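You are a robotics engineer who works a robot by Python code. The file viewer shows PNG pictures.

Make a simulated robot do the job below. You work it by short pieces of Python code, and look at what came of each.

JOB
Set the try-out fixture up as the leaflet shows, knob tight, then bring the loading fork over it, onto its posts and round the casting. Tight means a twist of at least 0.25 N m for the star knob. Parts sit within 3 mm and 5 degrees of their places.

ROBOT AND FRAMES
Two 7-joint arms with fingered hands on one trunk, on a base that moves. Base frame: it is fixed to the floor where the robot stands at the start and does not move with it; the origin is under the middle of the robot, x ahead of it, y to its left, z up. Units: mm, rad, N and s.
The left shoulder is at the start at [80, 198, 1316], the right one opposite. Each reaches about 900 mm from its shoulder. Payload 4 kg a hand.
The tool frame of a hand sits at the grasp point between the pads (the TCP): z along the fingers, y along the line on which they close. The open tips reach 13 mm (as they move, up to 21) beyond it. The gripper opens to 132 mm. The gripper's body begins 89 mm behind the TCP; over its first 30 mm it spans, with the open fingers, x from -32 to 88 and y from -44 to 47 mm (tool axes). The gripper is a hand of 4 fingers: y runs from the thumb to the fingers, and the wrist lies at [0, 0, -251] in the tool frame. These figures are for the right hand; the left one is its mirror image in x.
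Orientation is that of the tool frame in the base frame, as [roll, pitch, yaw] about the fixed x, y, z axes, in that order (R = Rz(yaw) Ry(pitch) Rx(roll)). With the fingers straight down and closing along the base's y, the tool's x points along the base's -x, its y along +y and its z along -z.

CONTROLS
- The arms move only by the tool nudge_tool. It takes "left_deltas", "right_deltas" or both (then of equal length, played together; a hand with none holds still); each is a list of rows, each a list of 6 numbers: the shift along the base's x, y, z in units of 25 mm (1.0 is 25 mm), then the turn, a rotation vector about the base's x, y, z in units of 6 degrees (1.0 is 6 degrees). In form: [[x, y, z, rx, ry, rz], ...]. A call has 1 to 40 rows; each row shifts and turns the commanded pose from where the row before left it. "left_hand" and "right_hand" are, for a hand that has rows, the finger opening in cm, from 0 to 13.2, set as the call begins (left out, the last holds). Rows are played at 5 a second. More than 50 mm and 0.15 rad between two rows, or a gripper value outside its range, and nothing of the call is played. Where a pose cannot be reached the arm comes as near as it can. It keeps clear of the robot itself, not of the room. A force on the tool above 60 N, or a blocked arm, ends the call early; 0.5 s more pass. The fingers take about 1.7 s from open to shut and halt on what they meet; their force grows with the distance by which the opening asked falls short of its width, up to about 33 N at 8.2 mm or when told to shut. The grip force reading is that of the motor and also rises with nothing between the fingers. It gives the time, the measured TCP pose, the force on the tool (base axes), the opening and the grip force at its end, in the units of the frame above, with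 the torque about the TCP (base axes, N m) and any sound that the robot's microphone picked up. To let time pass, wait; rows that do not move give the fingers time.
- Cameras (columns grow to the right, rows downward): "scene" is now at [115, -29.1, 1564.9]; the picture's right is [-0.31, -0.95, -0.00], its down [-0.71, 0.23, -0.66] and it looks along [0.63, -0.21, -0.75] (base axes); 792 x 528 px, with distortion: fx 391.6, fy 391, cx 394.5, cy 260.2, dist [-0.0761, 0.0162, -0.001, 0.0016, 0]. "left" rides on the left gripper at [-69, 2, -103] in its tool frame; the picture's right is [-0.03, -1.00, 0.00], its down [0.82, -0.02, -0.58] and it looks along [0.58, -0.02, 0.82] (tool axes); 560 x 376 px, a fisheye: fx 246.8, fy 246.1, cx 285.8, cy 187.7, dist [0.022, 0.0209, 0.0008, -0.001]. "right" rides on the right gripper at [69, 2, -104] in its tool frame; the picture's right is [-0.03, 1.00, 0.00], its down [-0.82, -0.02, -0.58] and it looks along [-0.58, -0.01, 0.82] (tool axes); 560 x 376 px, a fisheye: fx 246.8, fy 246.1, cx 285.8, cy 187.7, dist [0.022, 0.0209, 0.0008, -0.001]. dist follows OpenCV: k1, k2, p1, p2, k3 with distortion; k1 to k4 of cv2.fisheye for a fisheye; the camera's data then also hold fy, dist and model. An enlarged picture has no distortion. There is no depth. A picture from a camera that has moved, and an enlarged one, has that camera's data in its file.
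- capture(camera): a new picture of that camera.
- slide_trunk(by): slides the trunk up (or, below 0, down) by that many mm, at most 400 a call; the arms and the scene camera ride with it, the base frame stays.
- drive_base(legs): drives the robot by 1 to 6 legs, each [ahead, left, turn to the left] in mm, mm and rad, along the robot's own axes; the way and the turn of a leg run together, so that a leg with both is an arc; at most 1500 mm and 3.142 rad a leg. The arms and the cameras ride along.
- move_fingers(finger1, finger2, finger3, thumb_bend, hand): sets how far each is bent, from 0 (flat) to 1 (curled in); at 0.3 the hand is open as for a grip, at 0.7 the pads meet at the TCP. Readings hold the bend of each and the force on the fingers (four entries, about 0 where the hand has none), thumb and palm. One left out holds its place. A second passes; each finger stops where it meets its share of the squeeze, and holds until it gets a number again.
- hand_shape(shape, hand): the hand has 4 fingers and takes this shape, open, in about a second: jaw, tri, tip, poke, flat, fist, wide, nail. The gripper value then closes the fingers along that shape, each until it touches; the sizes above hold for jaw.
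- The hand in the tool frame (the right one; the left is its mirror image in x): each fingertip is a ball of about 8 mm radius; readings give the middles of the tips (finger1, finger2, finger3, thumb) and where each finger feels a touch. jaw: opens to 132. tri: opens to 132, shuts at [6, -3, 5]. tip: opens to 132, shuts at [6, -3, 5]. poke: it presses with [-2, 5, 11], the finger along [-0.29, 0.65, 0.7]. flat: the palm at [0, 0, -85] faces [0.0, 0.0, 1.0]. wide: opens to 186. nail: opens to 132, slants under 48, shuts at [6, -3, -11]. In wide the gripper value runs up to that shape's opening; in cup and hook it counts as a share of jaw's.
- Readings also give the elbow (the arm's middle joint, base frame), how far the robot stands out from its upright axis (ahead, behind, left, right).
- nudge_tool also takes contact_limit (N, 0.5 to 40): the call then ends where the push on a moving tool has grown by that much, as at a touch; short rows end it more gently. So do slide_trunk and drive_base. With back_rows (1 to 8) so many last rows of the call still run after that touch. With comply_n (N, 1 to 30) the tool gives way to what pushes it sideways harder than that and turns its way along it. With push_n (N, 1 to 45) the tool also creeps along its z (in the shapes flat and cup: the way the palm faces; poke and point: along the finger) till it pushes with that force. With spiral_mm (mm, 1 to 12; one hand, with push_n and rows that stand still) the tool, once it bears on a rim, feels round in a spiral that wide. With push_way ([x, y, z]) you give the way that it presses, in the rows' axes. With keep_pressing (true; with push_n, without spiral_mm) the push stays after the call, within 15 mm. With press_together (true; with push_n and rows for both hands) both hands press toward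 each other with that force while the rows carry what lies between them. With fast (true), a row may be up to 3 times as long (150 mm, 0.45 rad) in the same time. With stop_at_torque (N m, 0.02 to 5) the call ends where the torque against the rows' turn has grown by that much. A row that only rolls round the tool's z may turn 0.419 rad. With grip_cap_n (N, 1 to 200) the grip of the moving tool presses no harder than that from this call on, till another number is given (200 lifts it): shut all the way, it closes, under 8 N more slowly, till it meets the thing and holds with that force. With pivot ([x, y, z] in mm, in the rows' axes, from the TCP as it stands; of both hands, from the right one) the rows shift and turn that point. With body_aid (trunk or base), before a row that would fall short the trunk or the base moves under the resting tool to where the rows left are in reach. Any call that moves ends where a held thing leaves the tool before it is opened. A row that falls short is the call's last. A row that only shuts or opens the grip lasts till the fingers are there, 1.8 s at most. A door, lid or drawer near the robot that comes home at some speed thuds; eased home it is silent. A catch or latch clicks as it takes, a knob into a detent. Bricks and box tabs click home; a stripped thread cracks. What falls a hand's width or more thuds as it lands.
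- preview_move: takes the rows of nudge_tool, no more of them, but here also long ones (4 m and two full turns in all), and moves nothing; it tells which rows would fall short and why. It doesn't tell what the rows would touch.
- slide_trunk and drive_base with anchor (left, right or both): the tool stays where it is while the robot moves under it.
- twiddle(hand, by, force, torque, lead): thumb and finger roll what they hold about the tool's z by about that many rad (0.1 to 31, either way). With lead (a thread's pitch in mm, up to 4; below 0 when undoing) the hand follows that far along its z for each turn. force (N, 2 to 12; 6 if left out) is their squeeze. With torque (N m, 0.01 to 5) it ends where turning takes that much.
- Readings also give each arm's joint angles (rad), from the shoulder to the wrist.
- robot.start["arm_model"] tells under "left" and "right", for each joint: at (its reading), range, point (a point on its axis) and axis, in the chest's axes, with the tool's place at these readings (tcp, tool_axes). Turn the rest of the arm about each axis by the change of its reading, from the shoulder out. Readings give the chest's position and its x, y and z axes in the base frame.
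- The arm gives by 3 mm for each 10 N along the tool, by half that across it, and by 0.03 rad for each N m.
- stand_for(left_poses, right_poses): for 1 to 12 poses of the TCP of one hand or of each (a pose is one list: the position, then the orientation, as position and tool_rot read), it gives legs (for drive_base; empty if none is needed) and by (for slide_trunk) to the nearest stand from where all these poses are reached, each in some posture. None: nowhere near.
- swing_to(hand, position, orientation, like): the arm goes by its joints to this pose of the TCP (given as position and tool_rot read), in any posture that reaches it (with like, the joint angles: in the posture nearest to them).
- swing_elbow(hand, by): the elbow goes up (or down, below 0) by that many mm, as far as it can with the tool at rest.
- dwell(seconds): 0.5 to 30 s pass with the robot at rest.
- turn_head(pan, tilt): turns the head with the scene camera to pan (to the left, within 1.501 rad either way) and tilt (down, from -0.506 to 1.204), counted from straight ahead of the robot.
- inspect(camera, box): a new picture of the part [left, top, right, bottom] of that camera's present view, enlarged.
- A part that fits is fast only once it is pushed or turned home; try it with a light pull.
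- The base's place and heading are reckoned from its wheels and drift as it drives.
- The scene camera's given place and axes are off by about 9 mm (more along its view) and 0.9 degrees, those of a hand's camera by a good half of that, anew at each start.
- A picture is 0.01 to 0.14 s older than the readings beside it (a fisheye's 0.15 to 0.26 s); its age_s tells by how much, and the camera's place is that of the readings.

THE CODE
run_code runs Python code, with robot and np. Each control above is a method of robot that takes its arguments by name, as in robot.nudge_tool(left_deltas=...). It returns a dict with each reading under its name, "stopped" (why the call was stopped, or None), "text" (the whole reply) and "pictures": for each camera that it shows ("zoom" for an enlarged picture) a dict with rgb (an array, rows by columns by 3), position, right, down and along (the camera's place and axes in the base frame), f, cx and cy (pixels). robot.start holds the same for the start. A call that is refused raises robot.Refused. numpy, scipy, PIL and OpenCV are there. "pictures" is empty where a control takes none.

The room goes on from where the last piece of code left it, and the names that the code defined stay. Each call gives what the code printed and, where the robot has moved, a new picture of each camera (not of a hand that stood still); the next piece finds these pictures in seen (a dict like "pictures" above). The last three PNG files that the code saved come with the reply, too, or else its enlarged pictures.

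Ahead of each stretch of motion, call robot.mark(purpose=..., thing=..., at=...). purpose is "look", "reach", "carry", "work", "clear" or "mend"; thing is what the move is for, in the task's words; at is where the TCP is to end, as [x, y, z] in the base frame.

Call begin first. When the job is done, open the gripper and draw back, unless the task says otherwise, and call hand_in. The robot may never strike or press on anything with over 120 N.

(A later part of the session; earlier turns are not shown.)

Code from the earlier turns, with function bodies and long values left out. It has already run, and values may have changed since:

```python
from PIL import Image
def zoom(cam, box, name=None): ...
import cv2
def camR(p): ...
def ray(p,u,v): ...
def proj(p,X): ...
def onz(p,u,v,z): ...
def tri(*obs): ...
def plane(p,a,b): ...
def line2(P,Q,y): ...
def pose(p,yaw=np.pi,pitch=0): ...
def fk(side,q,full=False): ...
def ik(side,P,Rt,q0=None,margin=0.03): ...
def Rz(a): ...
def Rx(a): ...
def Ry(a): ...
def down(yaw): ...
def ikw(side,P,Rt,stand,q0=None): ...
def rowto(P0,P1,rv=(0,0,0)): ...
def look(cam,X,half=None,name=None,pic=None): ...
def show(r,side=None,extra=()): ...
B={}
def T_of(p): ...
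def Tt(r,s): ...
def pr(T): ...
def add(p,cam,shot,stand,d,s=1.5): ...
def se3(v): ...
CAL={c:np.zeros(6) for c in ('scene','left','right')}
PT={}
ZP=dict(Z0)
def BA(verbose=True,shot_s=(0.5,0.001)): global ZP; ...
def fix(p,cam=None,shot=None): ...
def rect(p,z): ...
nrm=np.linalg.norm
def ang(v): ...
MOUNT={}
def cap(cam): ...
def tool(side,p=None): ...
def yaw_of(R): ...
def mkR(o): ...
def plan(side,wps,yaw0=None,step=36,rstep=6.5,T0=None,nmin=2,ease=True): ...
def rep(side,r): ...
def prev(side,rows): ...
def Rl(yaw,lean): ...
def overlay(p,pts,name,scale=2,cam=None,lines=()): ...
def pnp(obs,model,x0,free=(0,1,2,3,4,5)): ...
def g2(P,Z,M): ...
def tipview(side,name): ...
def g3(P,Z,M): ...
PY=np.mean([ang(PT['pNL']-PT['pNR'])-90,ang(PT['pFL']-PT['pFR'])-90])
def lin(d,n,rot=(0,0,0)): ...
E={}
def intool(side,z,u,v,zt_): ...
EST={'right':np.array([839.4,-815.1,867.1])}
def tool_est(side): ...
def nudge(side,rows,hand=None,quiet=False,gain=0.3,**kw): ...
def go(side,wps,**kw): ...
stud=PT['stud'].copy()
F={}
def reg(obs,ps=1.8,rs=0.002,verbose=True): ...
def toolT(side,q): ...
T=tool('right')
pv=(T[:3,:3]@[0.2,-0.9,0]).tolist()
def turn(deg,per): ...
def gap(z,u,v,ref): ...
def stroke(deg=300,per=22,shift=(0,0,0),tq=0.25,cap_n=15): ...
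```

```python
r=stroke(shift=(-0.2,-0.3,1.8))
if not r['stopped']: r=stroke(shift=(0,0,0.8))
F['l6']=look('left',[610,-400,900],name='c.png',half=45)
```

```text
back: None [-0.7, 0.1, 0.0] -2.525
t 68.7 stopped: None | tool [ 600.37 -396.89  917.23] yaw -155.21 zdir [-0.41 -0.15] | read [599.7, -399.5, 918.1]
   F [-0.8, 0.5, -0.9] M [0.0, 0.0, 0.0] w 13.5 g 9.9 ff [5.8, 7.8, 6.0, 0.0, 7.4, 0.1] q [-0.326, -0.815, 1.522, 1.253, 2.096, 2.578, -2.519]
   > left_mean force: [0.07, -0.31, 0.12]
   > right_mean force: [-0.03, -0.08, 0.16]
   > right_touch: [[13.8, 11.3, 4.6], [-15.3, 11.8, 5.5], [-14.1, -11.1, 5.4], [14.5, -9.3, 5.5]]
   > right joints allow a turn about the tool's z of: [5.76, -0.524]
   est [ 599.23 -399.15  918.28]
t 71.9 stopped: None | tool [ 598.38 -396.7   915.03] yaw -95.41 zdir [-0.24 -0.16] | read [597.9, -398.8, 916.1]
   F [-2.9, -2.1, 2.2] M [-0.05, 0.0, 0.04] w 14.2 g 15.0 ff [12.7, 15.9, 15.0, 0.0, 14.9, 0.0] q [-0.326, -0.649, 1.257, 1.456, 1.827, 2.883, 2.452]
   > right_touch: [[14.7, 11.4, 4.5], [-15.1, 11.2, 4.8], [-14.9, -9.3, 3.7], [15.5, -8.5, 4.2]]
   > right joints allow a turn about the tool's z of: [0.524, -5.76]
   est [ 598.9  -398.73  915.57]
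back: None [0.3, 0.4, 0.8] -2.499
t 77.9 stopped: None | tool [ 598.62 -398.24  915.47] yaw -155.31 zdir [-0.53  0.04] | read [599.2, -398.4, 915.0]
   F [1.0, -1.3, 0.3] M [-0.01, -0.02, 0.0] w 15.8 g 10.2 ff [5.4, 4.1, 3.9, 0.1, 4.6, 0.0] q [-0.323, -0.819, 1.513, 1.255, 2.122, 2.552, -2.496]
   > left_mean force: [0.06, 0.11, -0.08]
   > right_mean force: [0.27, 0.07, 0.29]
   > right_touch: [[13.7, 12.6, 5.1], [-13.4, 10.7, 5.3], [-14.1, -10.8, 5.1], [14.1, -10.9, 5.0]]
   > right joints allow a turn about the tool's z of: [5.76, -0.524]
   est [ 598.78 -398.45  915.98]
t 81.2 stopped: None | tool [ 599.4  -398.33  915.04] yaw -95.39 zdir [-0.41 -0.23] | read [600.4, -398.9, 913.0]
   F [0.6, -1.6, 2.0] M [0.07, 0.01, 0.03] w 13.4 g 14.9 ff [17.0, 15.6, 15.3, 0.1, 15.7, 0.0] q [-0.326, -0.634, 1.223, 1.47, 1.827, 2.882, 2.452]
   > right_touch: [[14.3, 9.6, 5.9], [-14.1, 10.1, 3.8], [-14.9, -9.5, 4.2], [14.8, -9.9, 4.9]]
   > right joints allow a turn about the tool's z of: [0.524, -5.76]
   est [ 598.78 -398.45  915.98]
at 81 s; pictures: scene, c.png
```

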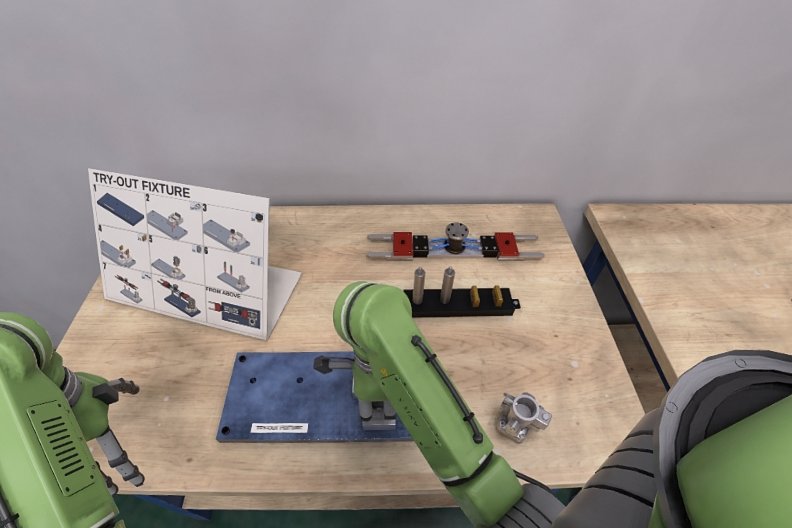

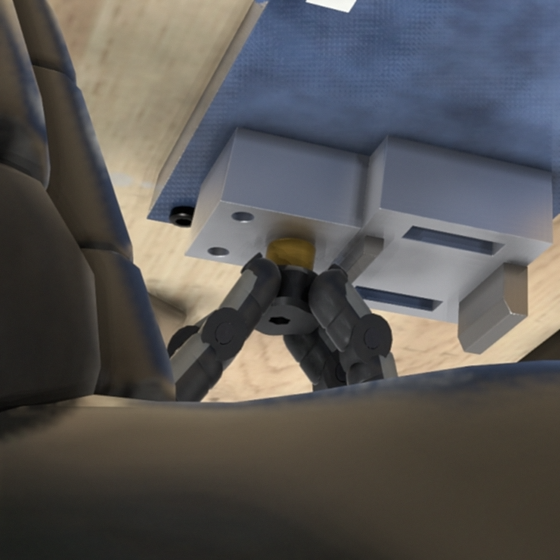

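```python
print('gap',gap(F['l6'],293,238,{'qhR':(242,216),'qhL':(218,251),'qf':(379,208),'qg':(552,241),'pNR':(146,217)}))
r=stroke(per=12,shift=(0,-0.2,0.6),tq=0.2,cap_n=18)
F['l7']=look('left',[610,-400,900],name='c.png',half=45)
```

```text
gap 1.3597824828777902
back: None [0.0, -0.5, 0.1] -2.48
t 87.1 stopped: None | tool [ 599.09 -398.64  913.12] yaw -155.38 zdir [-0.19 -0.01] | read [599.1, -398.9, 915.2]
   F [0.5, 1.1, 0.8] M [0.02, 0.0, -0.02] w 16.0 g 12.3 ff [5.3, 3.5, 3.8, 0.0, 5.2, 0.1] q [-0.325, -0.817, 1.496, 1.265, 2.133, 2.532, -2.477]
   > left_mean force: [0.07, 0.14, -0.05]
   > right_mean force: [0.18, 0.32, 0.23]
   > right_touch: [[13.5, 11.2, 4.8], [-14.6, 11.0, 5.2], [-13.8, -10.9, 4.3], [14.3, -11.5, 5.2]]
   > right joints allow a turn about the tool's z of: [5.76, -0.524]
   est [ 598.87 -398.65  915.91]
t 93.0 stopped: None | tool [ 598.75 -399.96  912.2 ] yaw -94.92 zdir [-0.3  -0.21] | read [599.0, -399.1, 912.4]
   F [1.3, 0.4, 1.9] M [0.01, -0.06, 0.18] w 15.4 g 18.2 ff [22.0, 17.4, 19.1, 0.0, 19.6, 0.0] q [-0.325, -0.62, 1.185, 1.494, 1.827, 2.88, 2.447]
   > right_touch: [[14.8, 10.7, 4.2], [-14.3, 9.9, 3.7], [-14.2, -9.5, 4.1], [15.0, -9.7, 5.0]]
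   > right joints allow a turn about the tool's z of: [0.524, -5.76]
   est [ 598.87 -398.91  912.3 ]
at 93 s; pictures: scene, c.png
```

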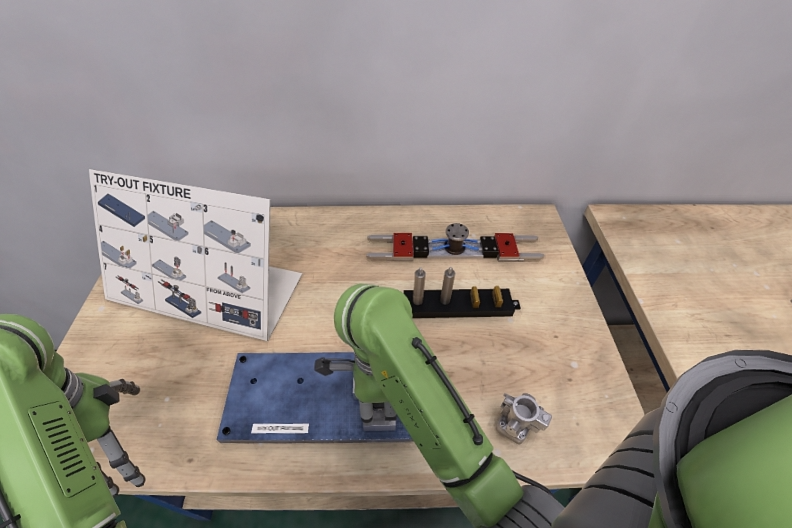

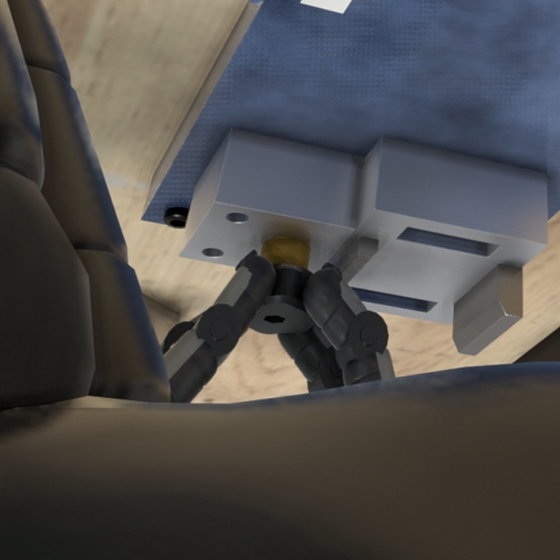

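```python
r=nudge('right',turn(-24,2),stop_at_torque=0.18)
for i in range(3): print(robot.capture(camera='right').get('right_ft_torque'),end=' ')
F['r8']=look('right',stud+[0,0,10],name='a.png',half=75)
```

```text
t 96.7 stopped: None | tool [ 600.28 -397.42  910.91] yaw -118.35 zdir [-0.28 -0.13] | read [599.0, -399.1, 912.4]
   F [1.4, 1.1, 2.5] M [0.0, 0.05, 0.35] w 15.5 g 17.8 ff [25.4, 17.3, 21.3, 0.0, 19.6, 0.1] q [-0.323, -0.62, 1.187, 1.492, 1.831, 2.878, 2.854]
   > right_touch: [[14.4, 9.2, 3.6], [-15.3, 10.0, 3.7], [-14.6, -9.4, 3.6], [15.1, -10.6, 5.4]]
   > right joints allow a turn about the tool's z of: [0.0, -6.283]
   est [ 598.87 -398.91  912.3 ]
None None None
at 97 s; pictures: scene, right, a.png
```

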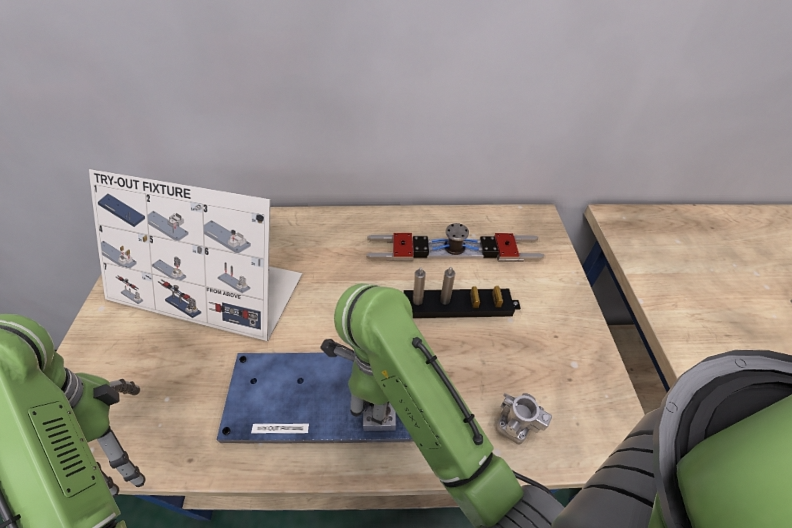

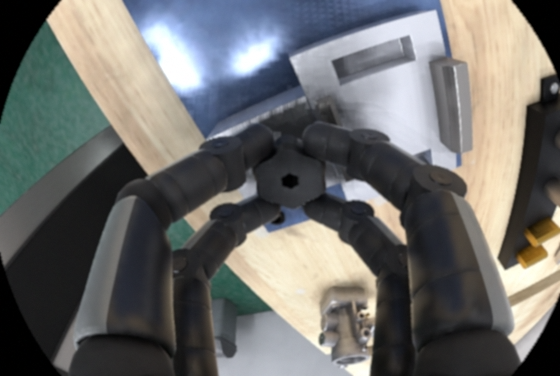

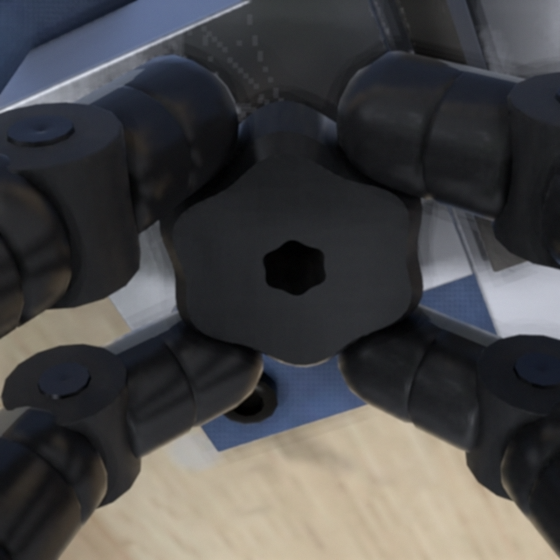

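```python
Gs={}
Gs['rack']=look('scene',[822,-610,880],name='a.png')
Gs['cast']=look('scene',[575,-620,880],name='b.png')
Rn=cap('right'); Image.fromarray(cv2.resize(Rn['rgb'],None,fx=2,fy=2,interpolation=cv2.INTER_CUBIC)).save('c.png')
def onx_tool(side,p,u,v,x_):
    T=MOUNT[side]@se3(CAL[side]); d=T[:3,:3]@(camR(p).T@ray(p,u,v)[1]); return T[:3,3]+d*(x_-T[0,3])/d[0]
for uv in ((440,178),(372,136),(215,144)): print(uv,onx_tool('right',Rn,*uv,28))
NC=np.mean([PT['q'+k] for k in 'abfg'],axis=0); NY=np.mean([ang(PT['qa']-PT['qb']),ang(PT['qg']-PT['qf']),ang(PT['qf']-PT['qb'])-90,ang(PT['qg']-PT['qa'])-90]); print(NC,NY,PY)
loc=lambda X:Rz(-NY)@(X-NC)
fs=fix(E['sn'],shot='S5'); fl=fix(E['ln'],shot='L5')
for k in ['sR1','sR2','sR3','sR4','sL1','sL2','sL3','sL4']: print(k,loc(PT['q'+k]))
print('rear rib base',loc(onz(fs,290,150,NC[2])),loc(onz(fs,437,149,NC[2])),'front rib base',loc(onz(fs,285,334,NC[2])),loc(onz(fs,440,332,NC[2])))
def ony(p,u,v,y):
    o,d=ray(p,u,v); o=loc(o); d=Rz(-NY)@d; return o+d*(y-o[1])/d[1]
for uv in ((437,282),(459,285),(434,320),(443,330),(456,331),(308,256),(324,260),(306,271),(321,274)): print(uv,ony(fl,*uv,24))
print('slot floor',loc(onz(fs,262,189,NC[2]-14)),loc(onz(fs,262,189,NC[2]-18)))
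```

```text
(440, 178) [ 28.    41.63 -45.29]
(372, 136) [ 28.    29.32 -17.15]
(215, 144) [ 28.   -25.97 -21.08]
[ 657.88 -405.43  889.35] -6.042197069019167 -5.736010709536032
sR1 [-20.39  26.55   0.02]
sR2 [-20.61  39.28   0.02]
sR3 [20.13 39.3   0.05]
sR4 [20.59 26.52  0.02]
sL1 [-20.25 -39.17  -0.05]
sL2 [-20.38 -26.14   0.1 ]
sL3 [ 20.47 -26.65   0.13]
sL4 [ 20.68 -39.14  -0.03]
rear rib base [27.32 24.15  0.  ] [ 26.94 -23.68   0.  ] front rib base [-34.25  23.93   0.  ] [-34.38 -23.72   0.  ]
(437, 282) [27.52 24.    0.35]
(459, 285) [38.5  24.   -0.19]
(434, 320) [26.32 24.   15.16]
(443, 330) [30.69 24.   18.24]
(456, 331) [36.95 24.   17.73]
(308, 256) [-34.04  24.     0.2 ]
(324, 260) [-26.61  24.     0.51]
(306, 271) [-34.16  24.     5.99]
(321, 274) [-27.32  24.     6.02]
slot floor [ 20.71  33.8  -14.  ] [ 22.68  34.1  -18.  ]
at 97 s; pictures: a.png, b.png, c.png
```

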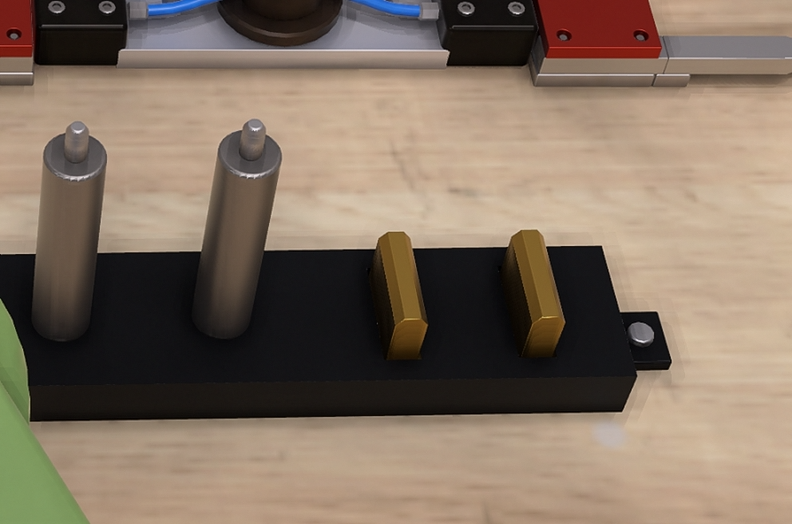

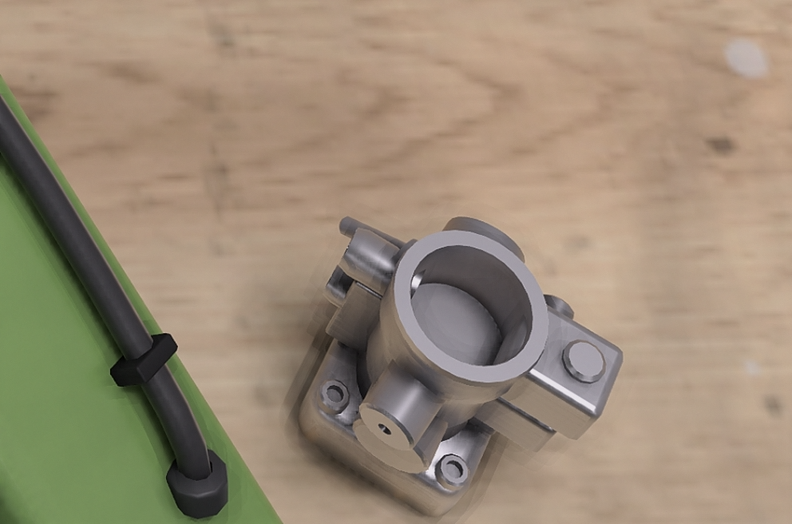

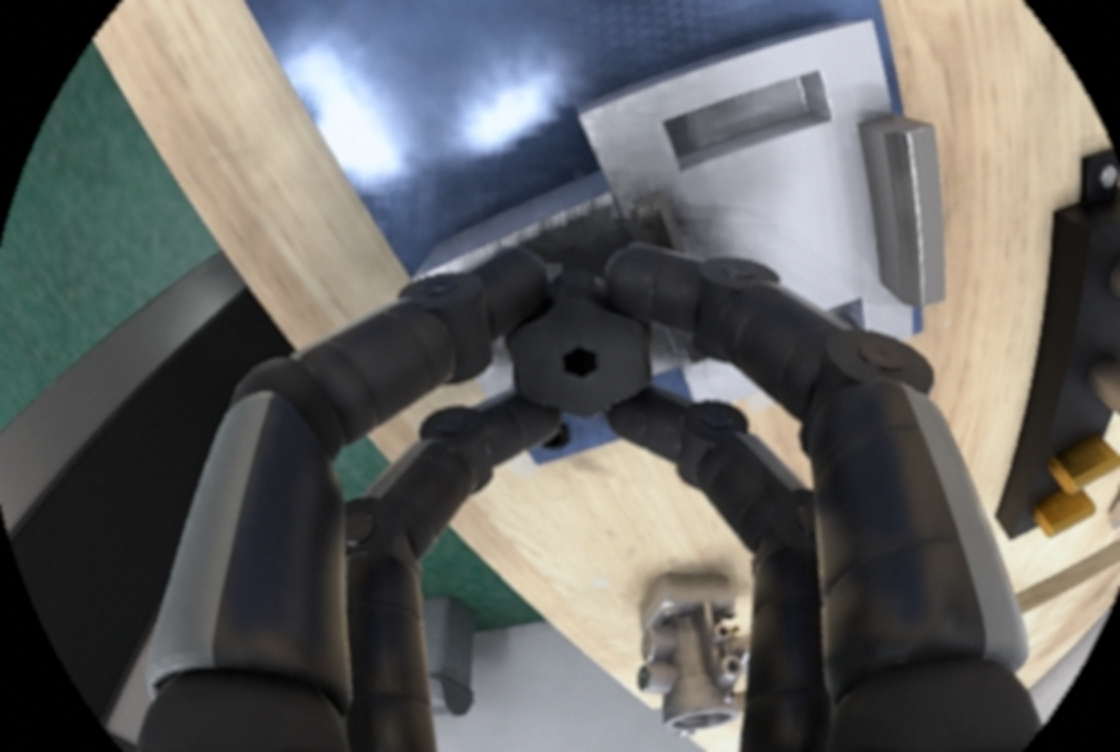

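```python
cS=reg([(Gs['rack'],{'kFR':(601,246),'kNR':(636,375),'rsR':(641,332),'postL':(77,126),'postR':(254,124),'tkNR':(622,411),'tspot3':(610,435)})])
fS=cS(Gs['rack']); fR=fix(B['r_rack'],shot='R1')
J={}
for k,(a,b) in {'Rnr':((557,316),(329,246)),'Rnl':((540,317),(349,249)),'Rfr':((538,230),(258,355)),'Rfl':((520,230),(278,358)),'Rcr':((565,324),(315,234)),'Rcl':((529,327),(358,243)),
 'Lnr':((419,319),(511,287)),'Lnl':((401,319),(531,290)),'Lfr':((404,232),(429,390)),'Lfl':((386,232),(447,393)),'Lcr':((427,326),(497,277)),'Lcl':((393,328),(538,284))}.items():
    J[k],e=tri((fS,*a),(fR,*b)); print(k,J[k],e)
JC={s:np.mean([J[s+k] for k in ('nr','nl','fr','fl')],axis=0) for s in 'LR'}
for s in 'LR': print(s,JC[s],ang(J[s+'fr']+J[s+'fl']-J[s+'nr']-J[s+'nl']),nrm(J[s+'fr']+J[s+'fl']-J[s+'nr']-J[s+'nl'])/2,nrm(J[s+'cr']-J[s+'cl']))
print(PT['postL'],PT['postR'],ZP['rack'],'rack yaw',ang(PT['kFL']-PT['kFR'])-90)
print('post dia',nrm(onz(fS,217,155,962)-onz(fS,281,155,962)))
```

```text
reg scene shift(world) [0.15 0.29 0.54] rot [0.   0.01 0.04] rms px 0.4
Rnr [ 791.82 -680.49  889.39] [0.0, 0.0]
Rnl [ 792.78 -674.66  888.37] [0.0, 0.0]
Rfr [ 829.83 -684.86  890.89] [0.2, 0.2]
Rfl [ 831.28 -678.59  889.8 ] [0.0, 0.0]
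Rcr [ 790.42 -683.65  886.62] [0.5, 0.5]
Rcl [ 792.3  -671.12  884.85] [0.9, 0.9]
Lnr [ 796.84 -630.58  889.13] [0.2, 0.2]
Lnl [ 797.91 -624.32  888.32] [0.0, 0.0]
Lfr [ 835.03 -635.03  890.63] [0.1, 0.1]
Lfl [ 836.55 -628.73  889.53] [0.1, 0.1]
Lcr [ 795.69 -633.66  886.69] [0.7, 0.7]
Lcl [ 796.93 -621.5   885.74] [0.6, 0.6]
L [ 816.58 -629.67  889.4 ] -6.578422174576826 38.69343968420058 12.254655582522464
R [ 811.43 -679.65  889.61] -6.192099361313096 38.50683122634693 12.791207321826377
[ 829.98 -505.98  975.44] [ 823.67 -565.31  975.79] 865.816159182221 rack yaw -5.697503190310542
post dia 21.938706487083543
at 97 s; pictures: none, as the robot has not moved
```

```python
JY=-5.9
EST['right']=np.array([599.6,-398.8,912.3]); P=EST['right']
jr=JC['R']
rows=go('right',[(P+[0,0,30],-118),([670,-560,962],-60),([785,-672,935],JY-4),([jr[0],jr[1],910],JY)],yaw0=-100,rstep=8.3)
if prev('right',rows):
    robot.mark(purpose='clear',thing='star knob',at=[600,-399,945])
    r=nudge('right',[[0]*6],hand=3.4,quiet=True)
    robot.mark(purpose='reach',thing='brass jaw',at=[float(jr[0]),float(jr[1]),887])
    r=nudge('right',rows)
    H={}
    H['r']=zoom('right',[190,50,430,250],'a.png'); H['r']['cam']='right'
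    H['k']=look('left',[610,-400,900],name='c.png',half=45)
```

```text
17 rows: right hand would fall short: row 8, 9, 10, 11, 12, 13, 14, 15, 16 (row 8: the arm would meet the robot's body; short by 19.0 mm and 0.105 rad; another posture of the arm reaches the last pose; with body_aid the robot looks for a place from which the rows are in reach)
at 97 s; pictures: scene
```

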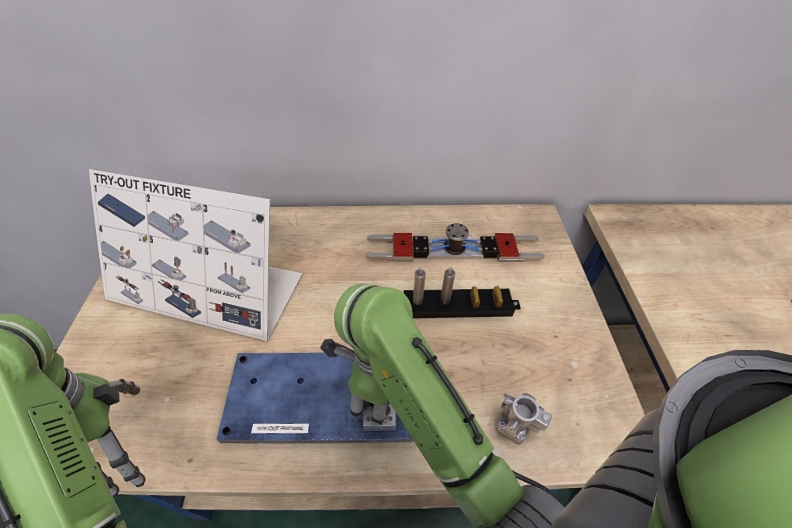

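```python
cands=[[(P+[0,0,28],-118),([690,-530,945],-60),([780,-668,930],JY-4),([jr[0],jr[1],910],JY)],
[(P+[0,0,28],-118),([690,-500,945],-85),([745,-630,935],-40),([795,-675,925],JY-3),([jr[0],jr[1],910],JY)],
[(P+[0,0,28],-118),([665,-450,945],-60),([720,-590,935],-15),([790,-672,925],JY),([jr[0],jr[1],910],JY)]]
for c in cands:
    rows=go('right',c,yaw0=-100,rstep=8.3); prev('right',rows)
```

```text
17 rows: every row is in reach
16 rows: every row is in reach
19 rows: every row is in reach
at 97 s; pictures: scene
```

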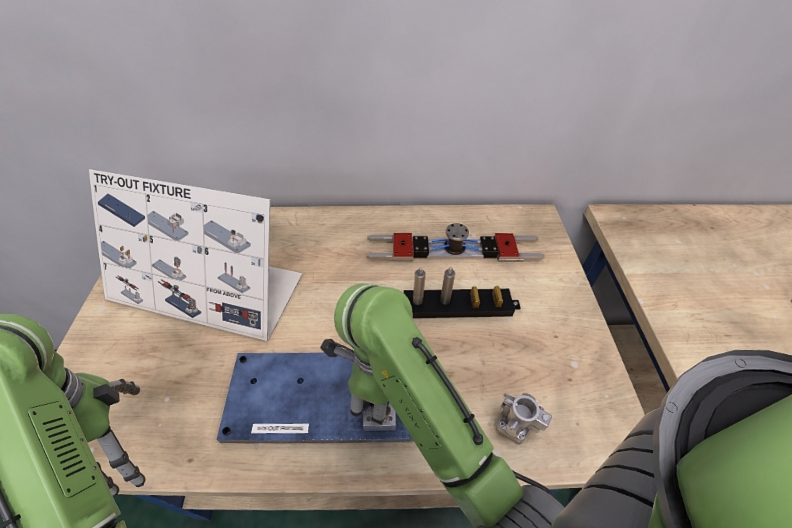

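```python
rows=go('right',cands[0],yaw0=-100,rstep=8.3)
robot.mark(purpose='clear',thing='star knob',at=[600,-399,940])
r=nudge('right',[[0]*6],hand=3.4,quiet=True)
robot.mark(purpose='reach',thing='brass jaw',at=[float(jr[0]),float(jr[1]),887])
r=nudge('right',rows)
H={}
H['r']=zoom('right',[190,50,430,250],'a.png'); H['r']['cam']='right'
H['k']=look('left',[610,-400,900],name='c.png',half=45)
```

```text
t 102.1 stopped: None | tool [ 808.53 -679.9   909.56] yaw -6.89 zdir [-0.18  0.15] | read [810.1, -680.7, 910.3]
   F [-0.3, -0.5, -0.6] M [0.02, 0.02, -0.03] w 34.4 g 0.0 ff [0.0, 0.0, 0.1, 0.1, 0.0, 0.1] q [0.464, 0.094, 1.187, 0.531, 2.311, 2.286, 0.6]
   > right joints allow a turn about the tool's z of: [2.793, -3.665]
   est [ 810.79 -679.85  909.98]
at 102 s; pictures: scene, right, a.png, c.png
```

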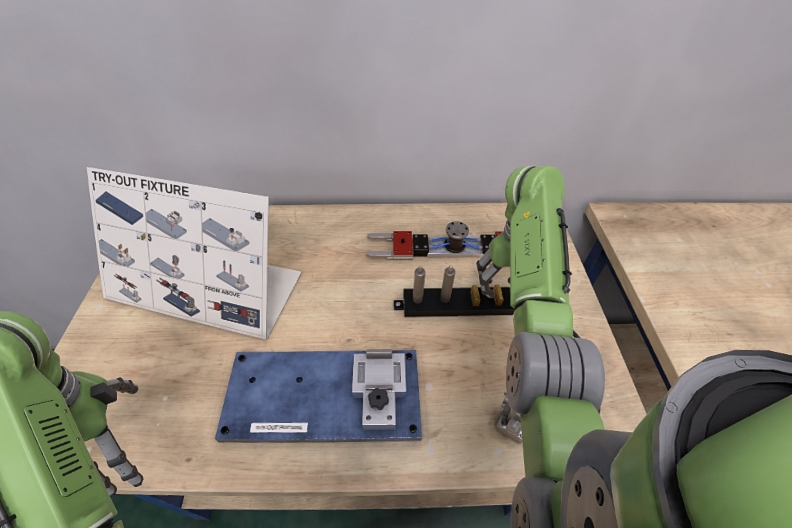

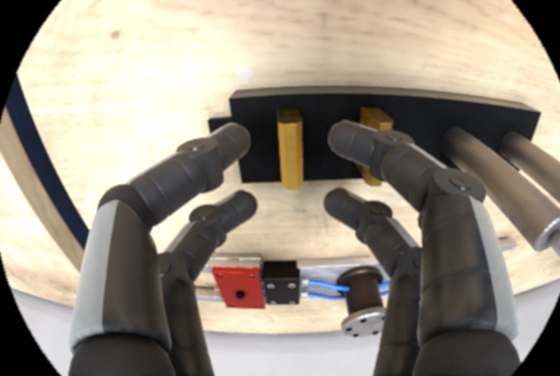

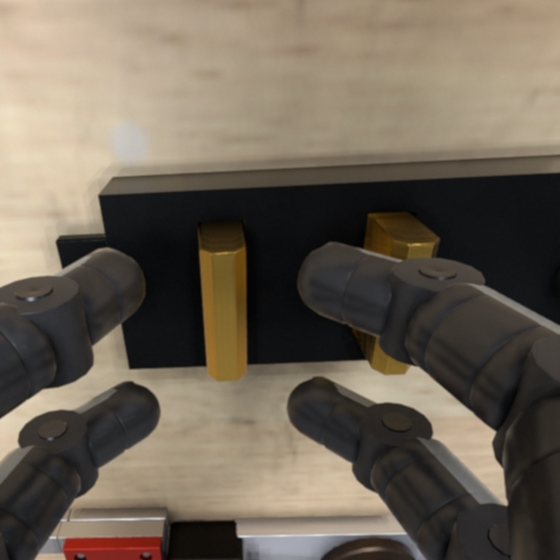

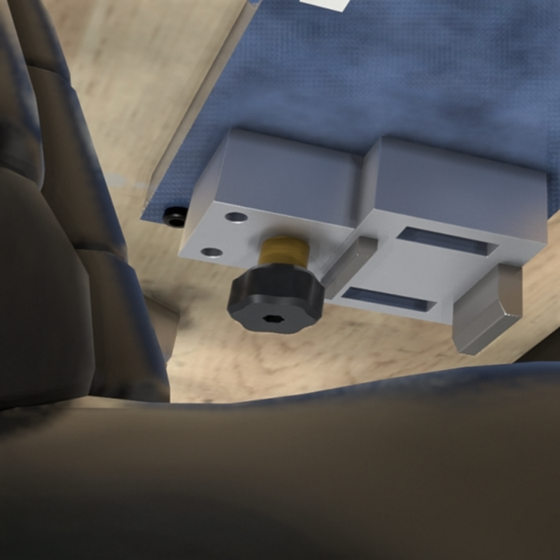

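```python
cr=reg([(H['r'],{'kNR':(99,196),'kFR':(129,368),'tkNR':(113,177),'tspot3':(129,141)})])
fr=cr(H['r']); Tr=toolT('right',fr); print('tool',Tr[:3,3],yaw_of(Tr[:3,:3]))
J2={}
for k,(a,b) in {'nr':((557,316),(213,253)),'nl':((540,317),(234,252)),'fr':((538,230),(219,381)),'fl':((520,230),(238,380))}.items():
    J2[k],e=tri((fS,*a),(fr,*b)); print(k,J2[k],e,onz(fr,*b,889.6))
c=np.mean([onz(fr,*b,889.6) for b in ((213,253),(234,252),(219,381),(238,380))],axis=0)
jy=ang(onz(fr,228.5,380.5,889.6)-onz(fr,223.5,252.5,889.6)); print(c,jy)
```

```text
reg right shift(world) [ 1.19 -0.26  0.45] rot [-0.02  0.   -0.02] rms px 0.4
tool [ 809.74 -680.17  910.02] -6.876297711233278
nr [ 790.86 -680.04  890.56] [0.1, 0.1] [ 791.09 -680.18  889.6 ]
nl [ 792.26 -674.67  888.66] [0.3, 0.3] [ 791.63 -674.84  889.6 ]
fr [ 828.8  -684.16  892.39] [0.2, 0.2] [ 831.02 -684.42  889.6 ]
fl [ 831.43 -678.66  889.61] [0.1, 0.1] [ 831.51 -678.66  889.6 ]
[ 811.31 -679.53  889.6 ] -5.765382489531471
at 102 s; pictures: none, as the robot has not moved
```

```python
EST['right']=Tr[:3,3].copy()
rows=go('right',[([c[0],c[1],887],jy)],step=10)
r=nudge('right',rows,hand=2.4)
r=nudge('right',[[0]*6]*2,hand=0,grip_cap_n=14)
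H['r2']=zoom('right',[220,90,360,230],'a.png'); H['r2']['cam']='right'
```

```text
t 103.4 stopped: None | tool [ 811.27 -680.2   885.72] yaw -5.39 zdir [0.03 0.15] | read [811.5, -680.0, 887.0]
   F [-0.6, -0.5, -0.2] M [0.02, -0.01, 0.06] w 24.0 g 0.1 ff [0.0, 0.0, 0.1, 0.0, 0.1, 0.1] q [0.463, 0.099, 1.115, 0.557, 2.358, 2.213, 0.625]
   > right joints allow a turn about the tool's z of: [2.618, -3.665]
   est [ 811.33 -679.7   886.81]
t 105.3 stopped: None | tool [ 810.27 -679.39  886.72] yaw -5.31 zdir [0.03 0.11] | read [811.7, -679.8, 886.5]
   F [-0.5, -0.4, 0.2] M [0.0, -0.01, 0.02] w 9.7 g 13.7 ff [11.8, 12.2, 12.4, 0.0, 11.5, 0.0] q [0.461, 0.093, 1.122, 0.56, 2.356, 2.217, 0.625]
   > left_mean force: [0.09, -0.27, -0.2]
   > right_mean force: [-0.02, -0.01, 0.04]
   > right_touch: [[18.2, 6.0, 5.4], [-18.1, 6.5, 4.9], [-18.4, -6.4, 4.8], [19.4, -6.1, 4.1]]
   > right joints allow a turn about the tool's z of: [2.618, -3.665]
   est [ 811.33 -679.7   886.81]
at 105 s; pictures: scene, right, a.png
```

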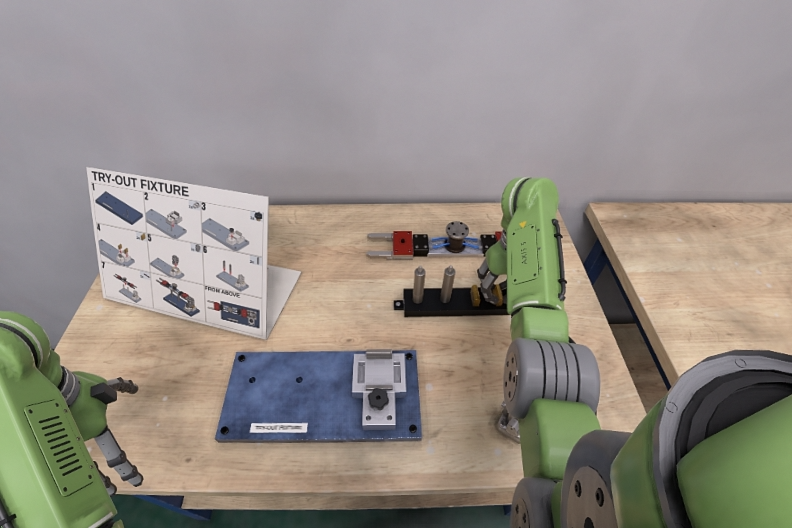

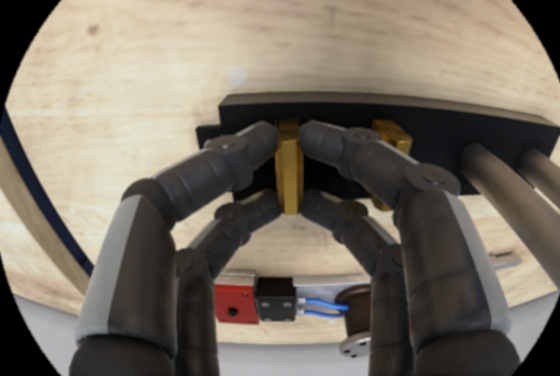

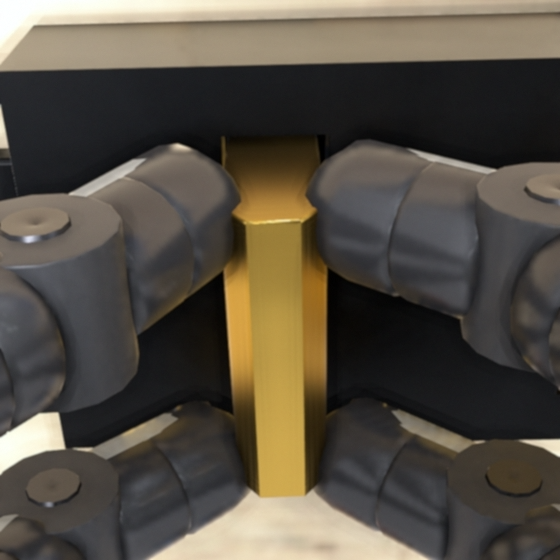

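```python
P=EST['right']; NY=-5.9
SLOT={s:np.mean([PT['qs'+k+str(i)] for i in (1,2,3,4)],axis=0) for s,k in (('right','L'),('left','R'))}; print(SLOT)
sl=SLOT['right']
rows=go('right',[(P+[0,0,22],jy),(P+[-12,3,42],jy),([700,-560,945],jy),([sl[0]+3,sl[1]-15,942],NY),([sl[0],sl[1],932],NY)])
if prev('right',rows):
    robot.mark(purpose='carry',thing='brass jaw',at=[float(sl[0]),float(sl[1]),905])
    r=nudge('right',rows)
    H['r3']=zoom('right',[200,40,420,260],'a.png'); H['r3']['cam']='right'
    H['l3']=look('left',[650,-420,900],name='b.png',half=40)
    H['s3']=look('scene',[640,-420,900],name='c.png')
```

```text
{'right': array([ 654.56, -438.04,  889.39]), 'left': array([ 661.28, -372.69,  889.38])}
11 rows: every row is in reach
t 108.0 stopped: None | tool [ 654.01 -437.34  932.39] yaw -5.92 zdir [-0.07 -0.4 ] | read [654.6, -437.1, 933.2]
   F [0.0, 1.0, -1.2] M [-0.01, 0.0, -0.01] w 9.7 g 14.1 ff [11.7, 12.3, 12.4, 0.1, 11.5, 0.1] q [-0.152, -0.658, 1.541, 1.11, 2.023, 2.656, 0.918]
   > right_touch: [[17.9, 6.3, 5.3], [-17.7, 7.1, 4.7], [-17.6, -5.2, 5.1], [19.4, -5.7, 4.3]]
   > right joints allow a turn about the tool's z of: [2.269, -4.014]
   est [ 654.49 -437.79  932.24]
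at 108 s; pictures: scene, right, a.png, b.png, c.png
```

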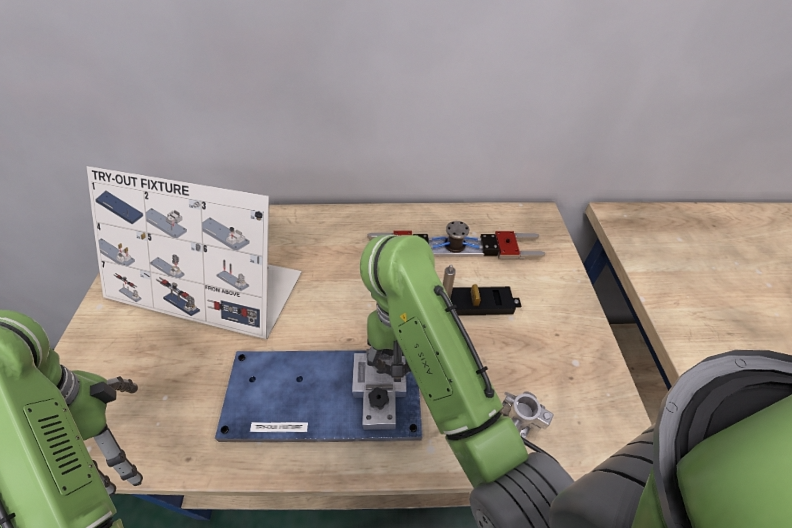

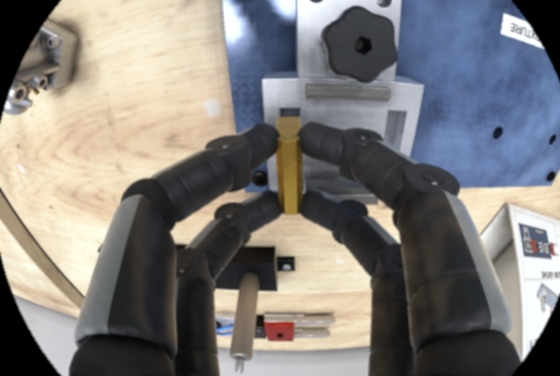

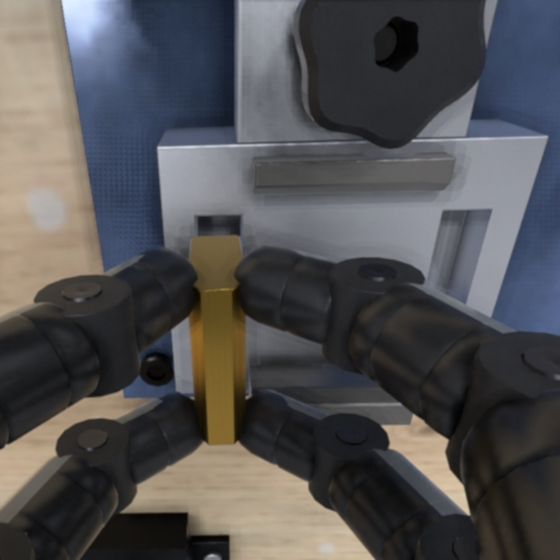

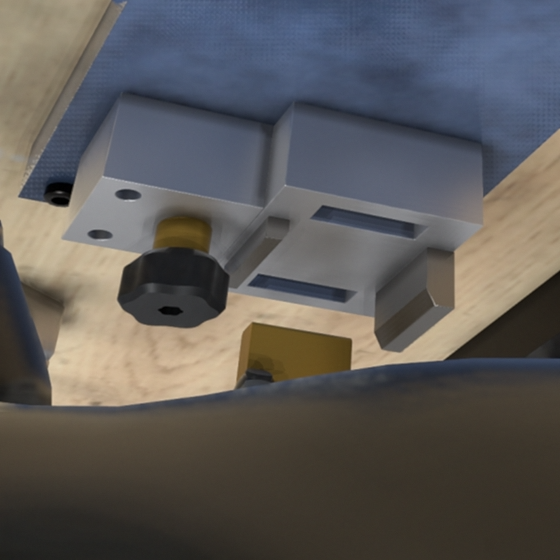

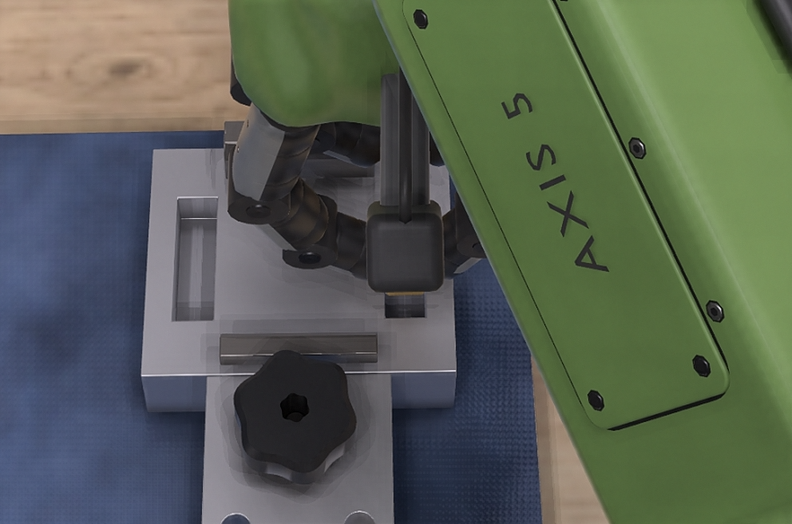

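```python
cr=reg([(H['r3'],{'qb':(158,147),'qf':(547,136),'qsL1':(194,215),'qsL2':(242,215),'qsR1':(441,210),'qsR2':(492,209),'pFR':(124,397)})]); fr=cr(H['r3'])
cl=reg([(H['l3'],{'qf':(286,186),'qg':(483,225),'qhR':(127,194),'qhL':(99,234),'qsR2':(322,205),'qsR3':(425,223),'qsL1':(247,287),'qsL4':(348,303),'qsL2':(259,274),'qsL3':(358,291)})]); fl=cl(H['l3'])
Tr=toolT('right',fr); print('tool',Tr[:3,3],yaw_of(Tr[:3,:3]))
X,e=tri((fr,241,236),(fl,253,323)); print('bottom near-left',loc(X),e)
zb=X[2]
print('bottom near-right',loc(onz(fr,190,237,zb)),'bottom far-left',ony(fl,351,338,loc(X)[1]))
zt_=Tr[2,3]+2.8
for uv in ((201,290),(233,290),(207,444),(235,443)): print('top',loc(onz(fr,*uv,zt_)))
for k in ('sL1','sL2','sL3','sL4'): print(k,loc(PT['q'+k]))
```

```text
reg right shift(world) [ 0.44 -0.62 -0.43] rot [-0.04 -0.04 -0.03] rms px 1.1
reg left shift(world) [-0.56  0.3  -0.71] rot [ 0.06 -0.01  0.06] rms px 1.2
tool [ 654.49 -438.05  932.  ] -5.92324628484694
bottom near-left [-19.93 -27.37  15.44] [0.0, 0.0]
bottom near-right [-20.03 -39.82  15.44] bottom far-left [ 19.01 -27.37  15.01]
top [-19.56 -36.43  45.45]
top [-19.4  -30.13  45.45]
top [ 20.62 -36.59  45.45]
top [ 20.45 -29.82  45.45]
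sL1 [-20.34 -39.12  -0.05]
sL2 [-20.44 -26.09   0.1 ]
sL3 [ 20.4  -26.7    0.13]
sL4 [ 20.58 -39.19  -0.03]
at 108 s; pictures: none, as the robot has not moved
```

```python
EST['right']=Tr[:3,3].copy()
d=Rz(NY)@[0.1,0.6,0]
r=nudge('right',lin(d+[0,0,-10],2)+lin([0,0,-20],7),contact_limit=4)
H['l4']=look('left',[650,-420,900],name='b.png',half=40)
```

```text
t 109.7 stopped: stopped in row 6 (right hand): the force on the tool changed by as much as was asked; the commanded pose now lies on the row's line, as far along as the tool got | tool [ 654.97 -436.67  917.89] yaw -6.00 zdir [-0.13 -0.31] | read [655.3, -436.4, 917.7]
   F [0.3, 0.3, -0.7] M [0.03, 0.0, 0.02] w 9.8 g 14.3 ff [12.3, 12.9, 13.2, 0.0, 11.8, 0.0] q [-0.148, -0.634, 1.464, 1.147, 2.061, 2.618, 0.951]
   > right_touch: [[18.0, 6.0, 5.7], [-18.4, 6.4, 4.6], [-18.3, -5.7, 5.0], [18.7, -6.4, 4.1]]
   > right joints allow a turn about the tool's z of: [2.269, -4.014]
   > stopped in row 6 (right hand): the force on the tool changed by as much as was asked; the commanded pose now lies on the row's line, as far along as the tool got
   est [ 654.8  -437.19  917.8 ]
at 110 s; pictures: scene, right, b.png
```

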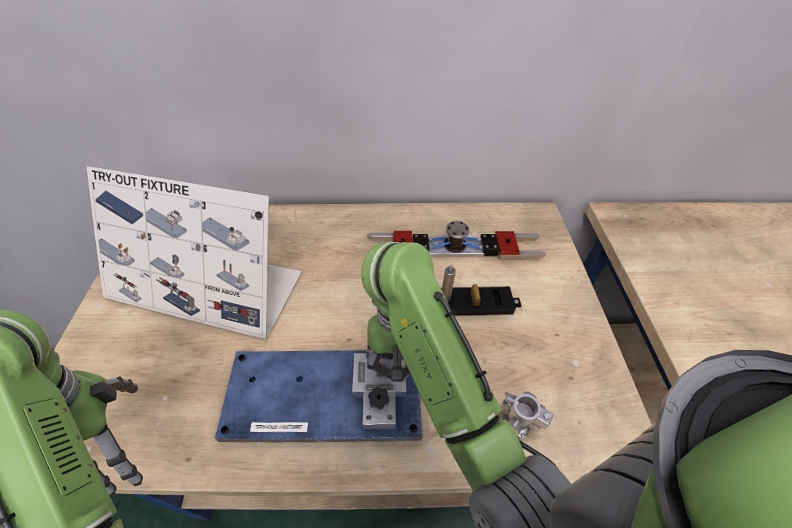

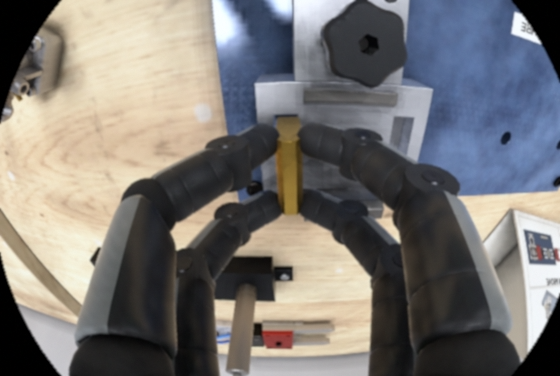

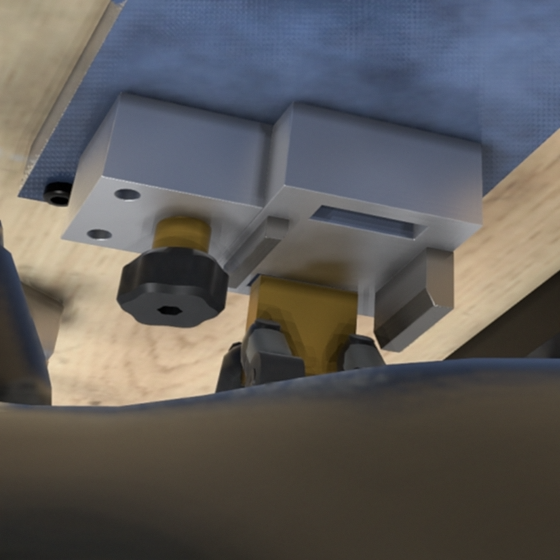

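```python
H['r5']=zoom('right',[248,76,328,156],'a.png'); H['r5']['cam']='right'
H['s5']=look('scene',[640,-430,895],name='c.png')
H['l5']=look('left',[655,-435,895],name='b.png',half=20)
```

```text
at 110 s; pictures: a.png, c.png, b.png
```

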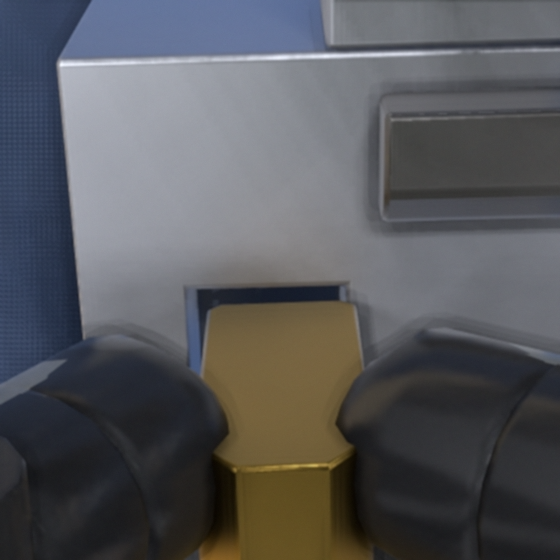

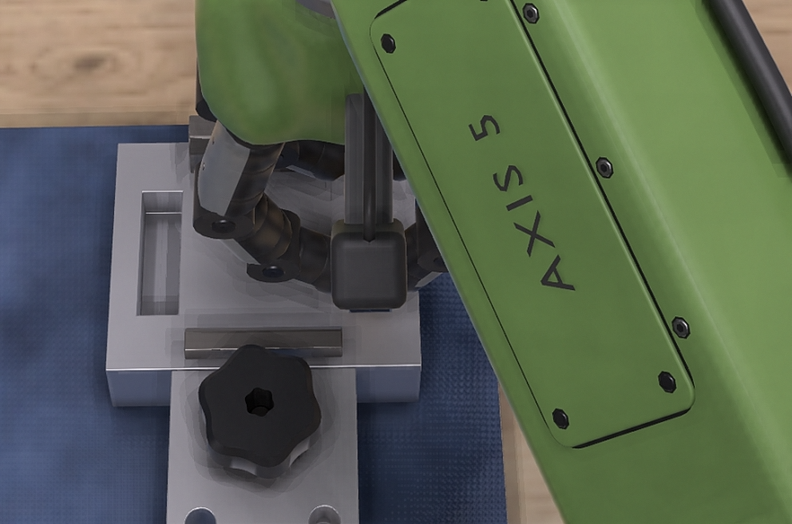

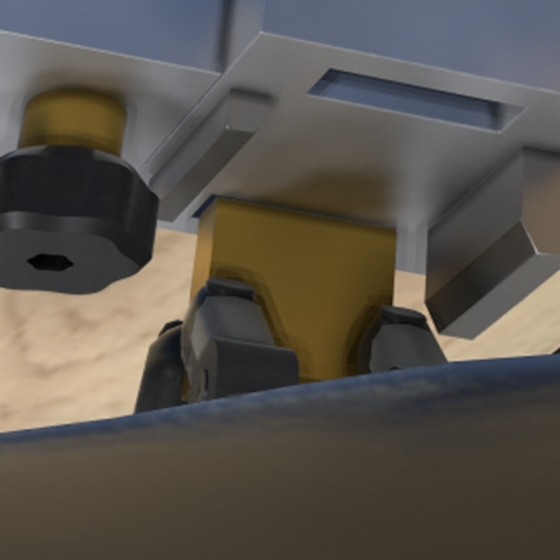

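```python
d=Rz(NY)@[-0.5,-1.15,0]
r=nudge('right',lin(d,1)+lin([0,0,-3],2)+lin([0,0,-13],5),contact_limit=4)
H['r6']=zoom('right',[248,76,328,156],'a.png'); H['r6']['cam']='right'
H['l6']=look('left',[655,-435,895],name='b.png',half=20)
```

```text
t 112.0 stopped: stopped in row 8 (right hand): the force on the tool changed by as much as was asked; the commanded pose now lies on the row's line, as far along as the tool got | tool [ 653.82 -437.89  903.64] yaw -6.08 zdir [-0.1  -0.33] | read [655.0, -438.0, 903.4]
   F [-0.6, -2.5, -0.2] M [-0.04, 0.0, -0.06] w 9.8 g 13.9 ff [12.2, 12.6, 14.1, 0.0, 12.1, 0.1] q [-0.148, -0.614, 1.4, 1.176, 2.093, 2.578, 0.984]
   > right_touch: [[17.9, 6.2, 4.9], [-18.8, 6.0, 4.8], [-17.4, -6.1, 4.9], [18.9, -6.2, 4.7]]
   > right joints allow a turn about the tool's z of: [2.269, -4.014]
   > stopped in row 8 (right hand): the force on the tool changed by as much as was asked; the commanded pose now lies on the row's line, as far along as the tool got
   est [ 654.25 -438.18  903.52]
at 112 s; pictures: scene, right, a.png, b.png
```

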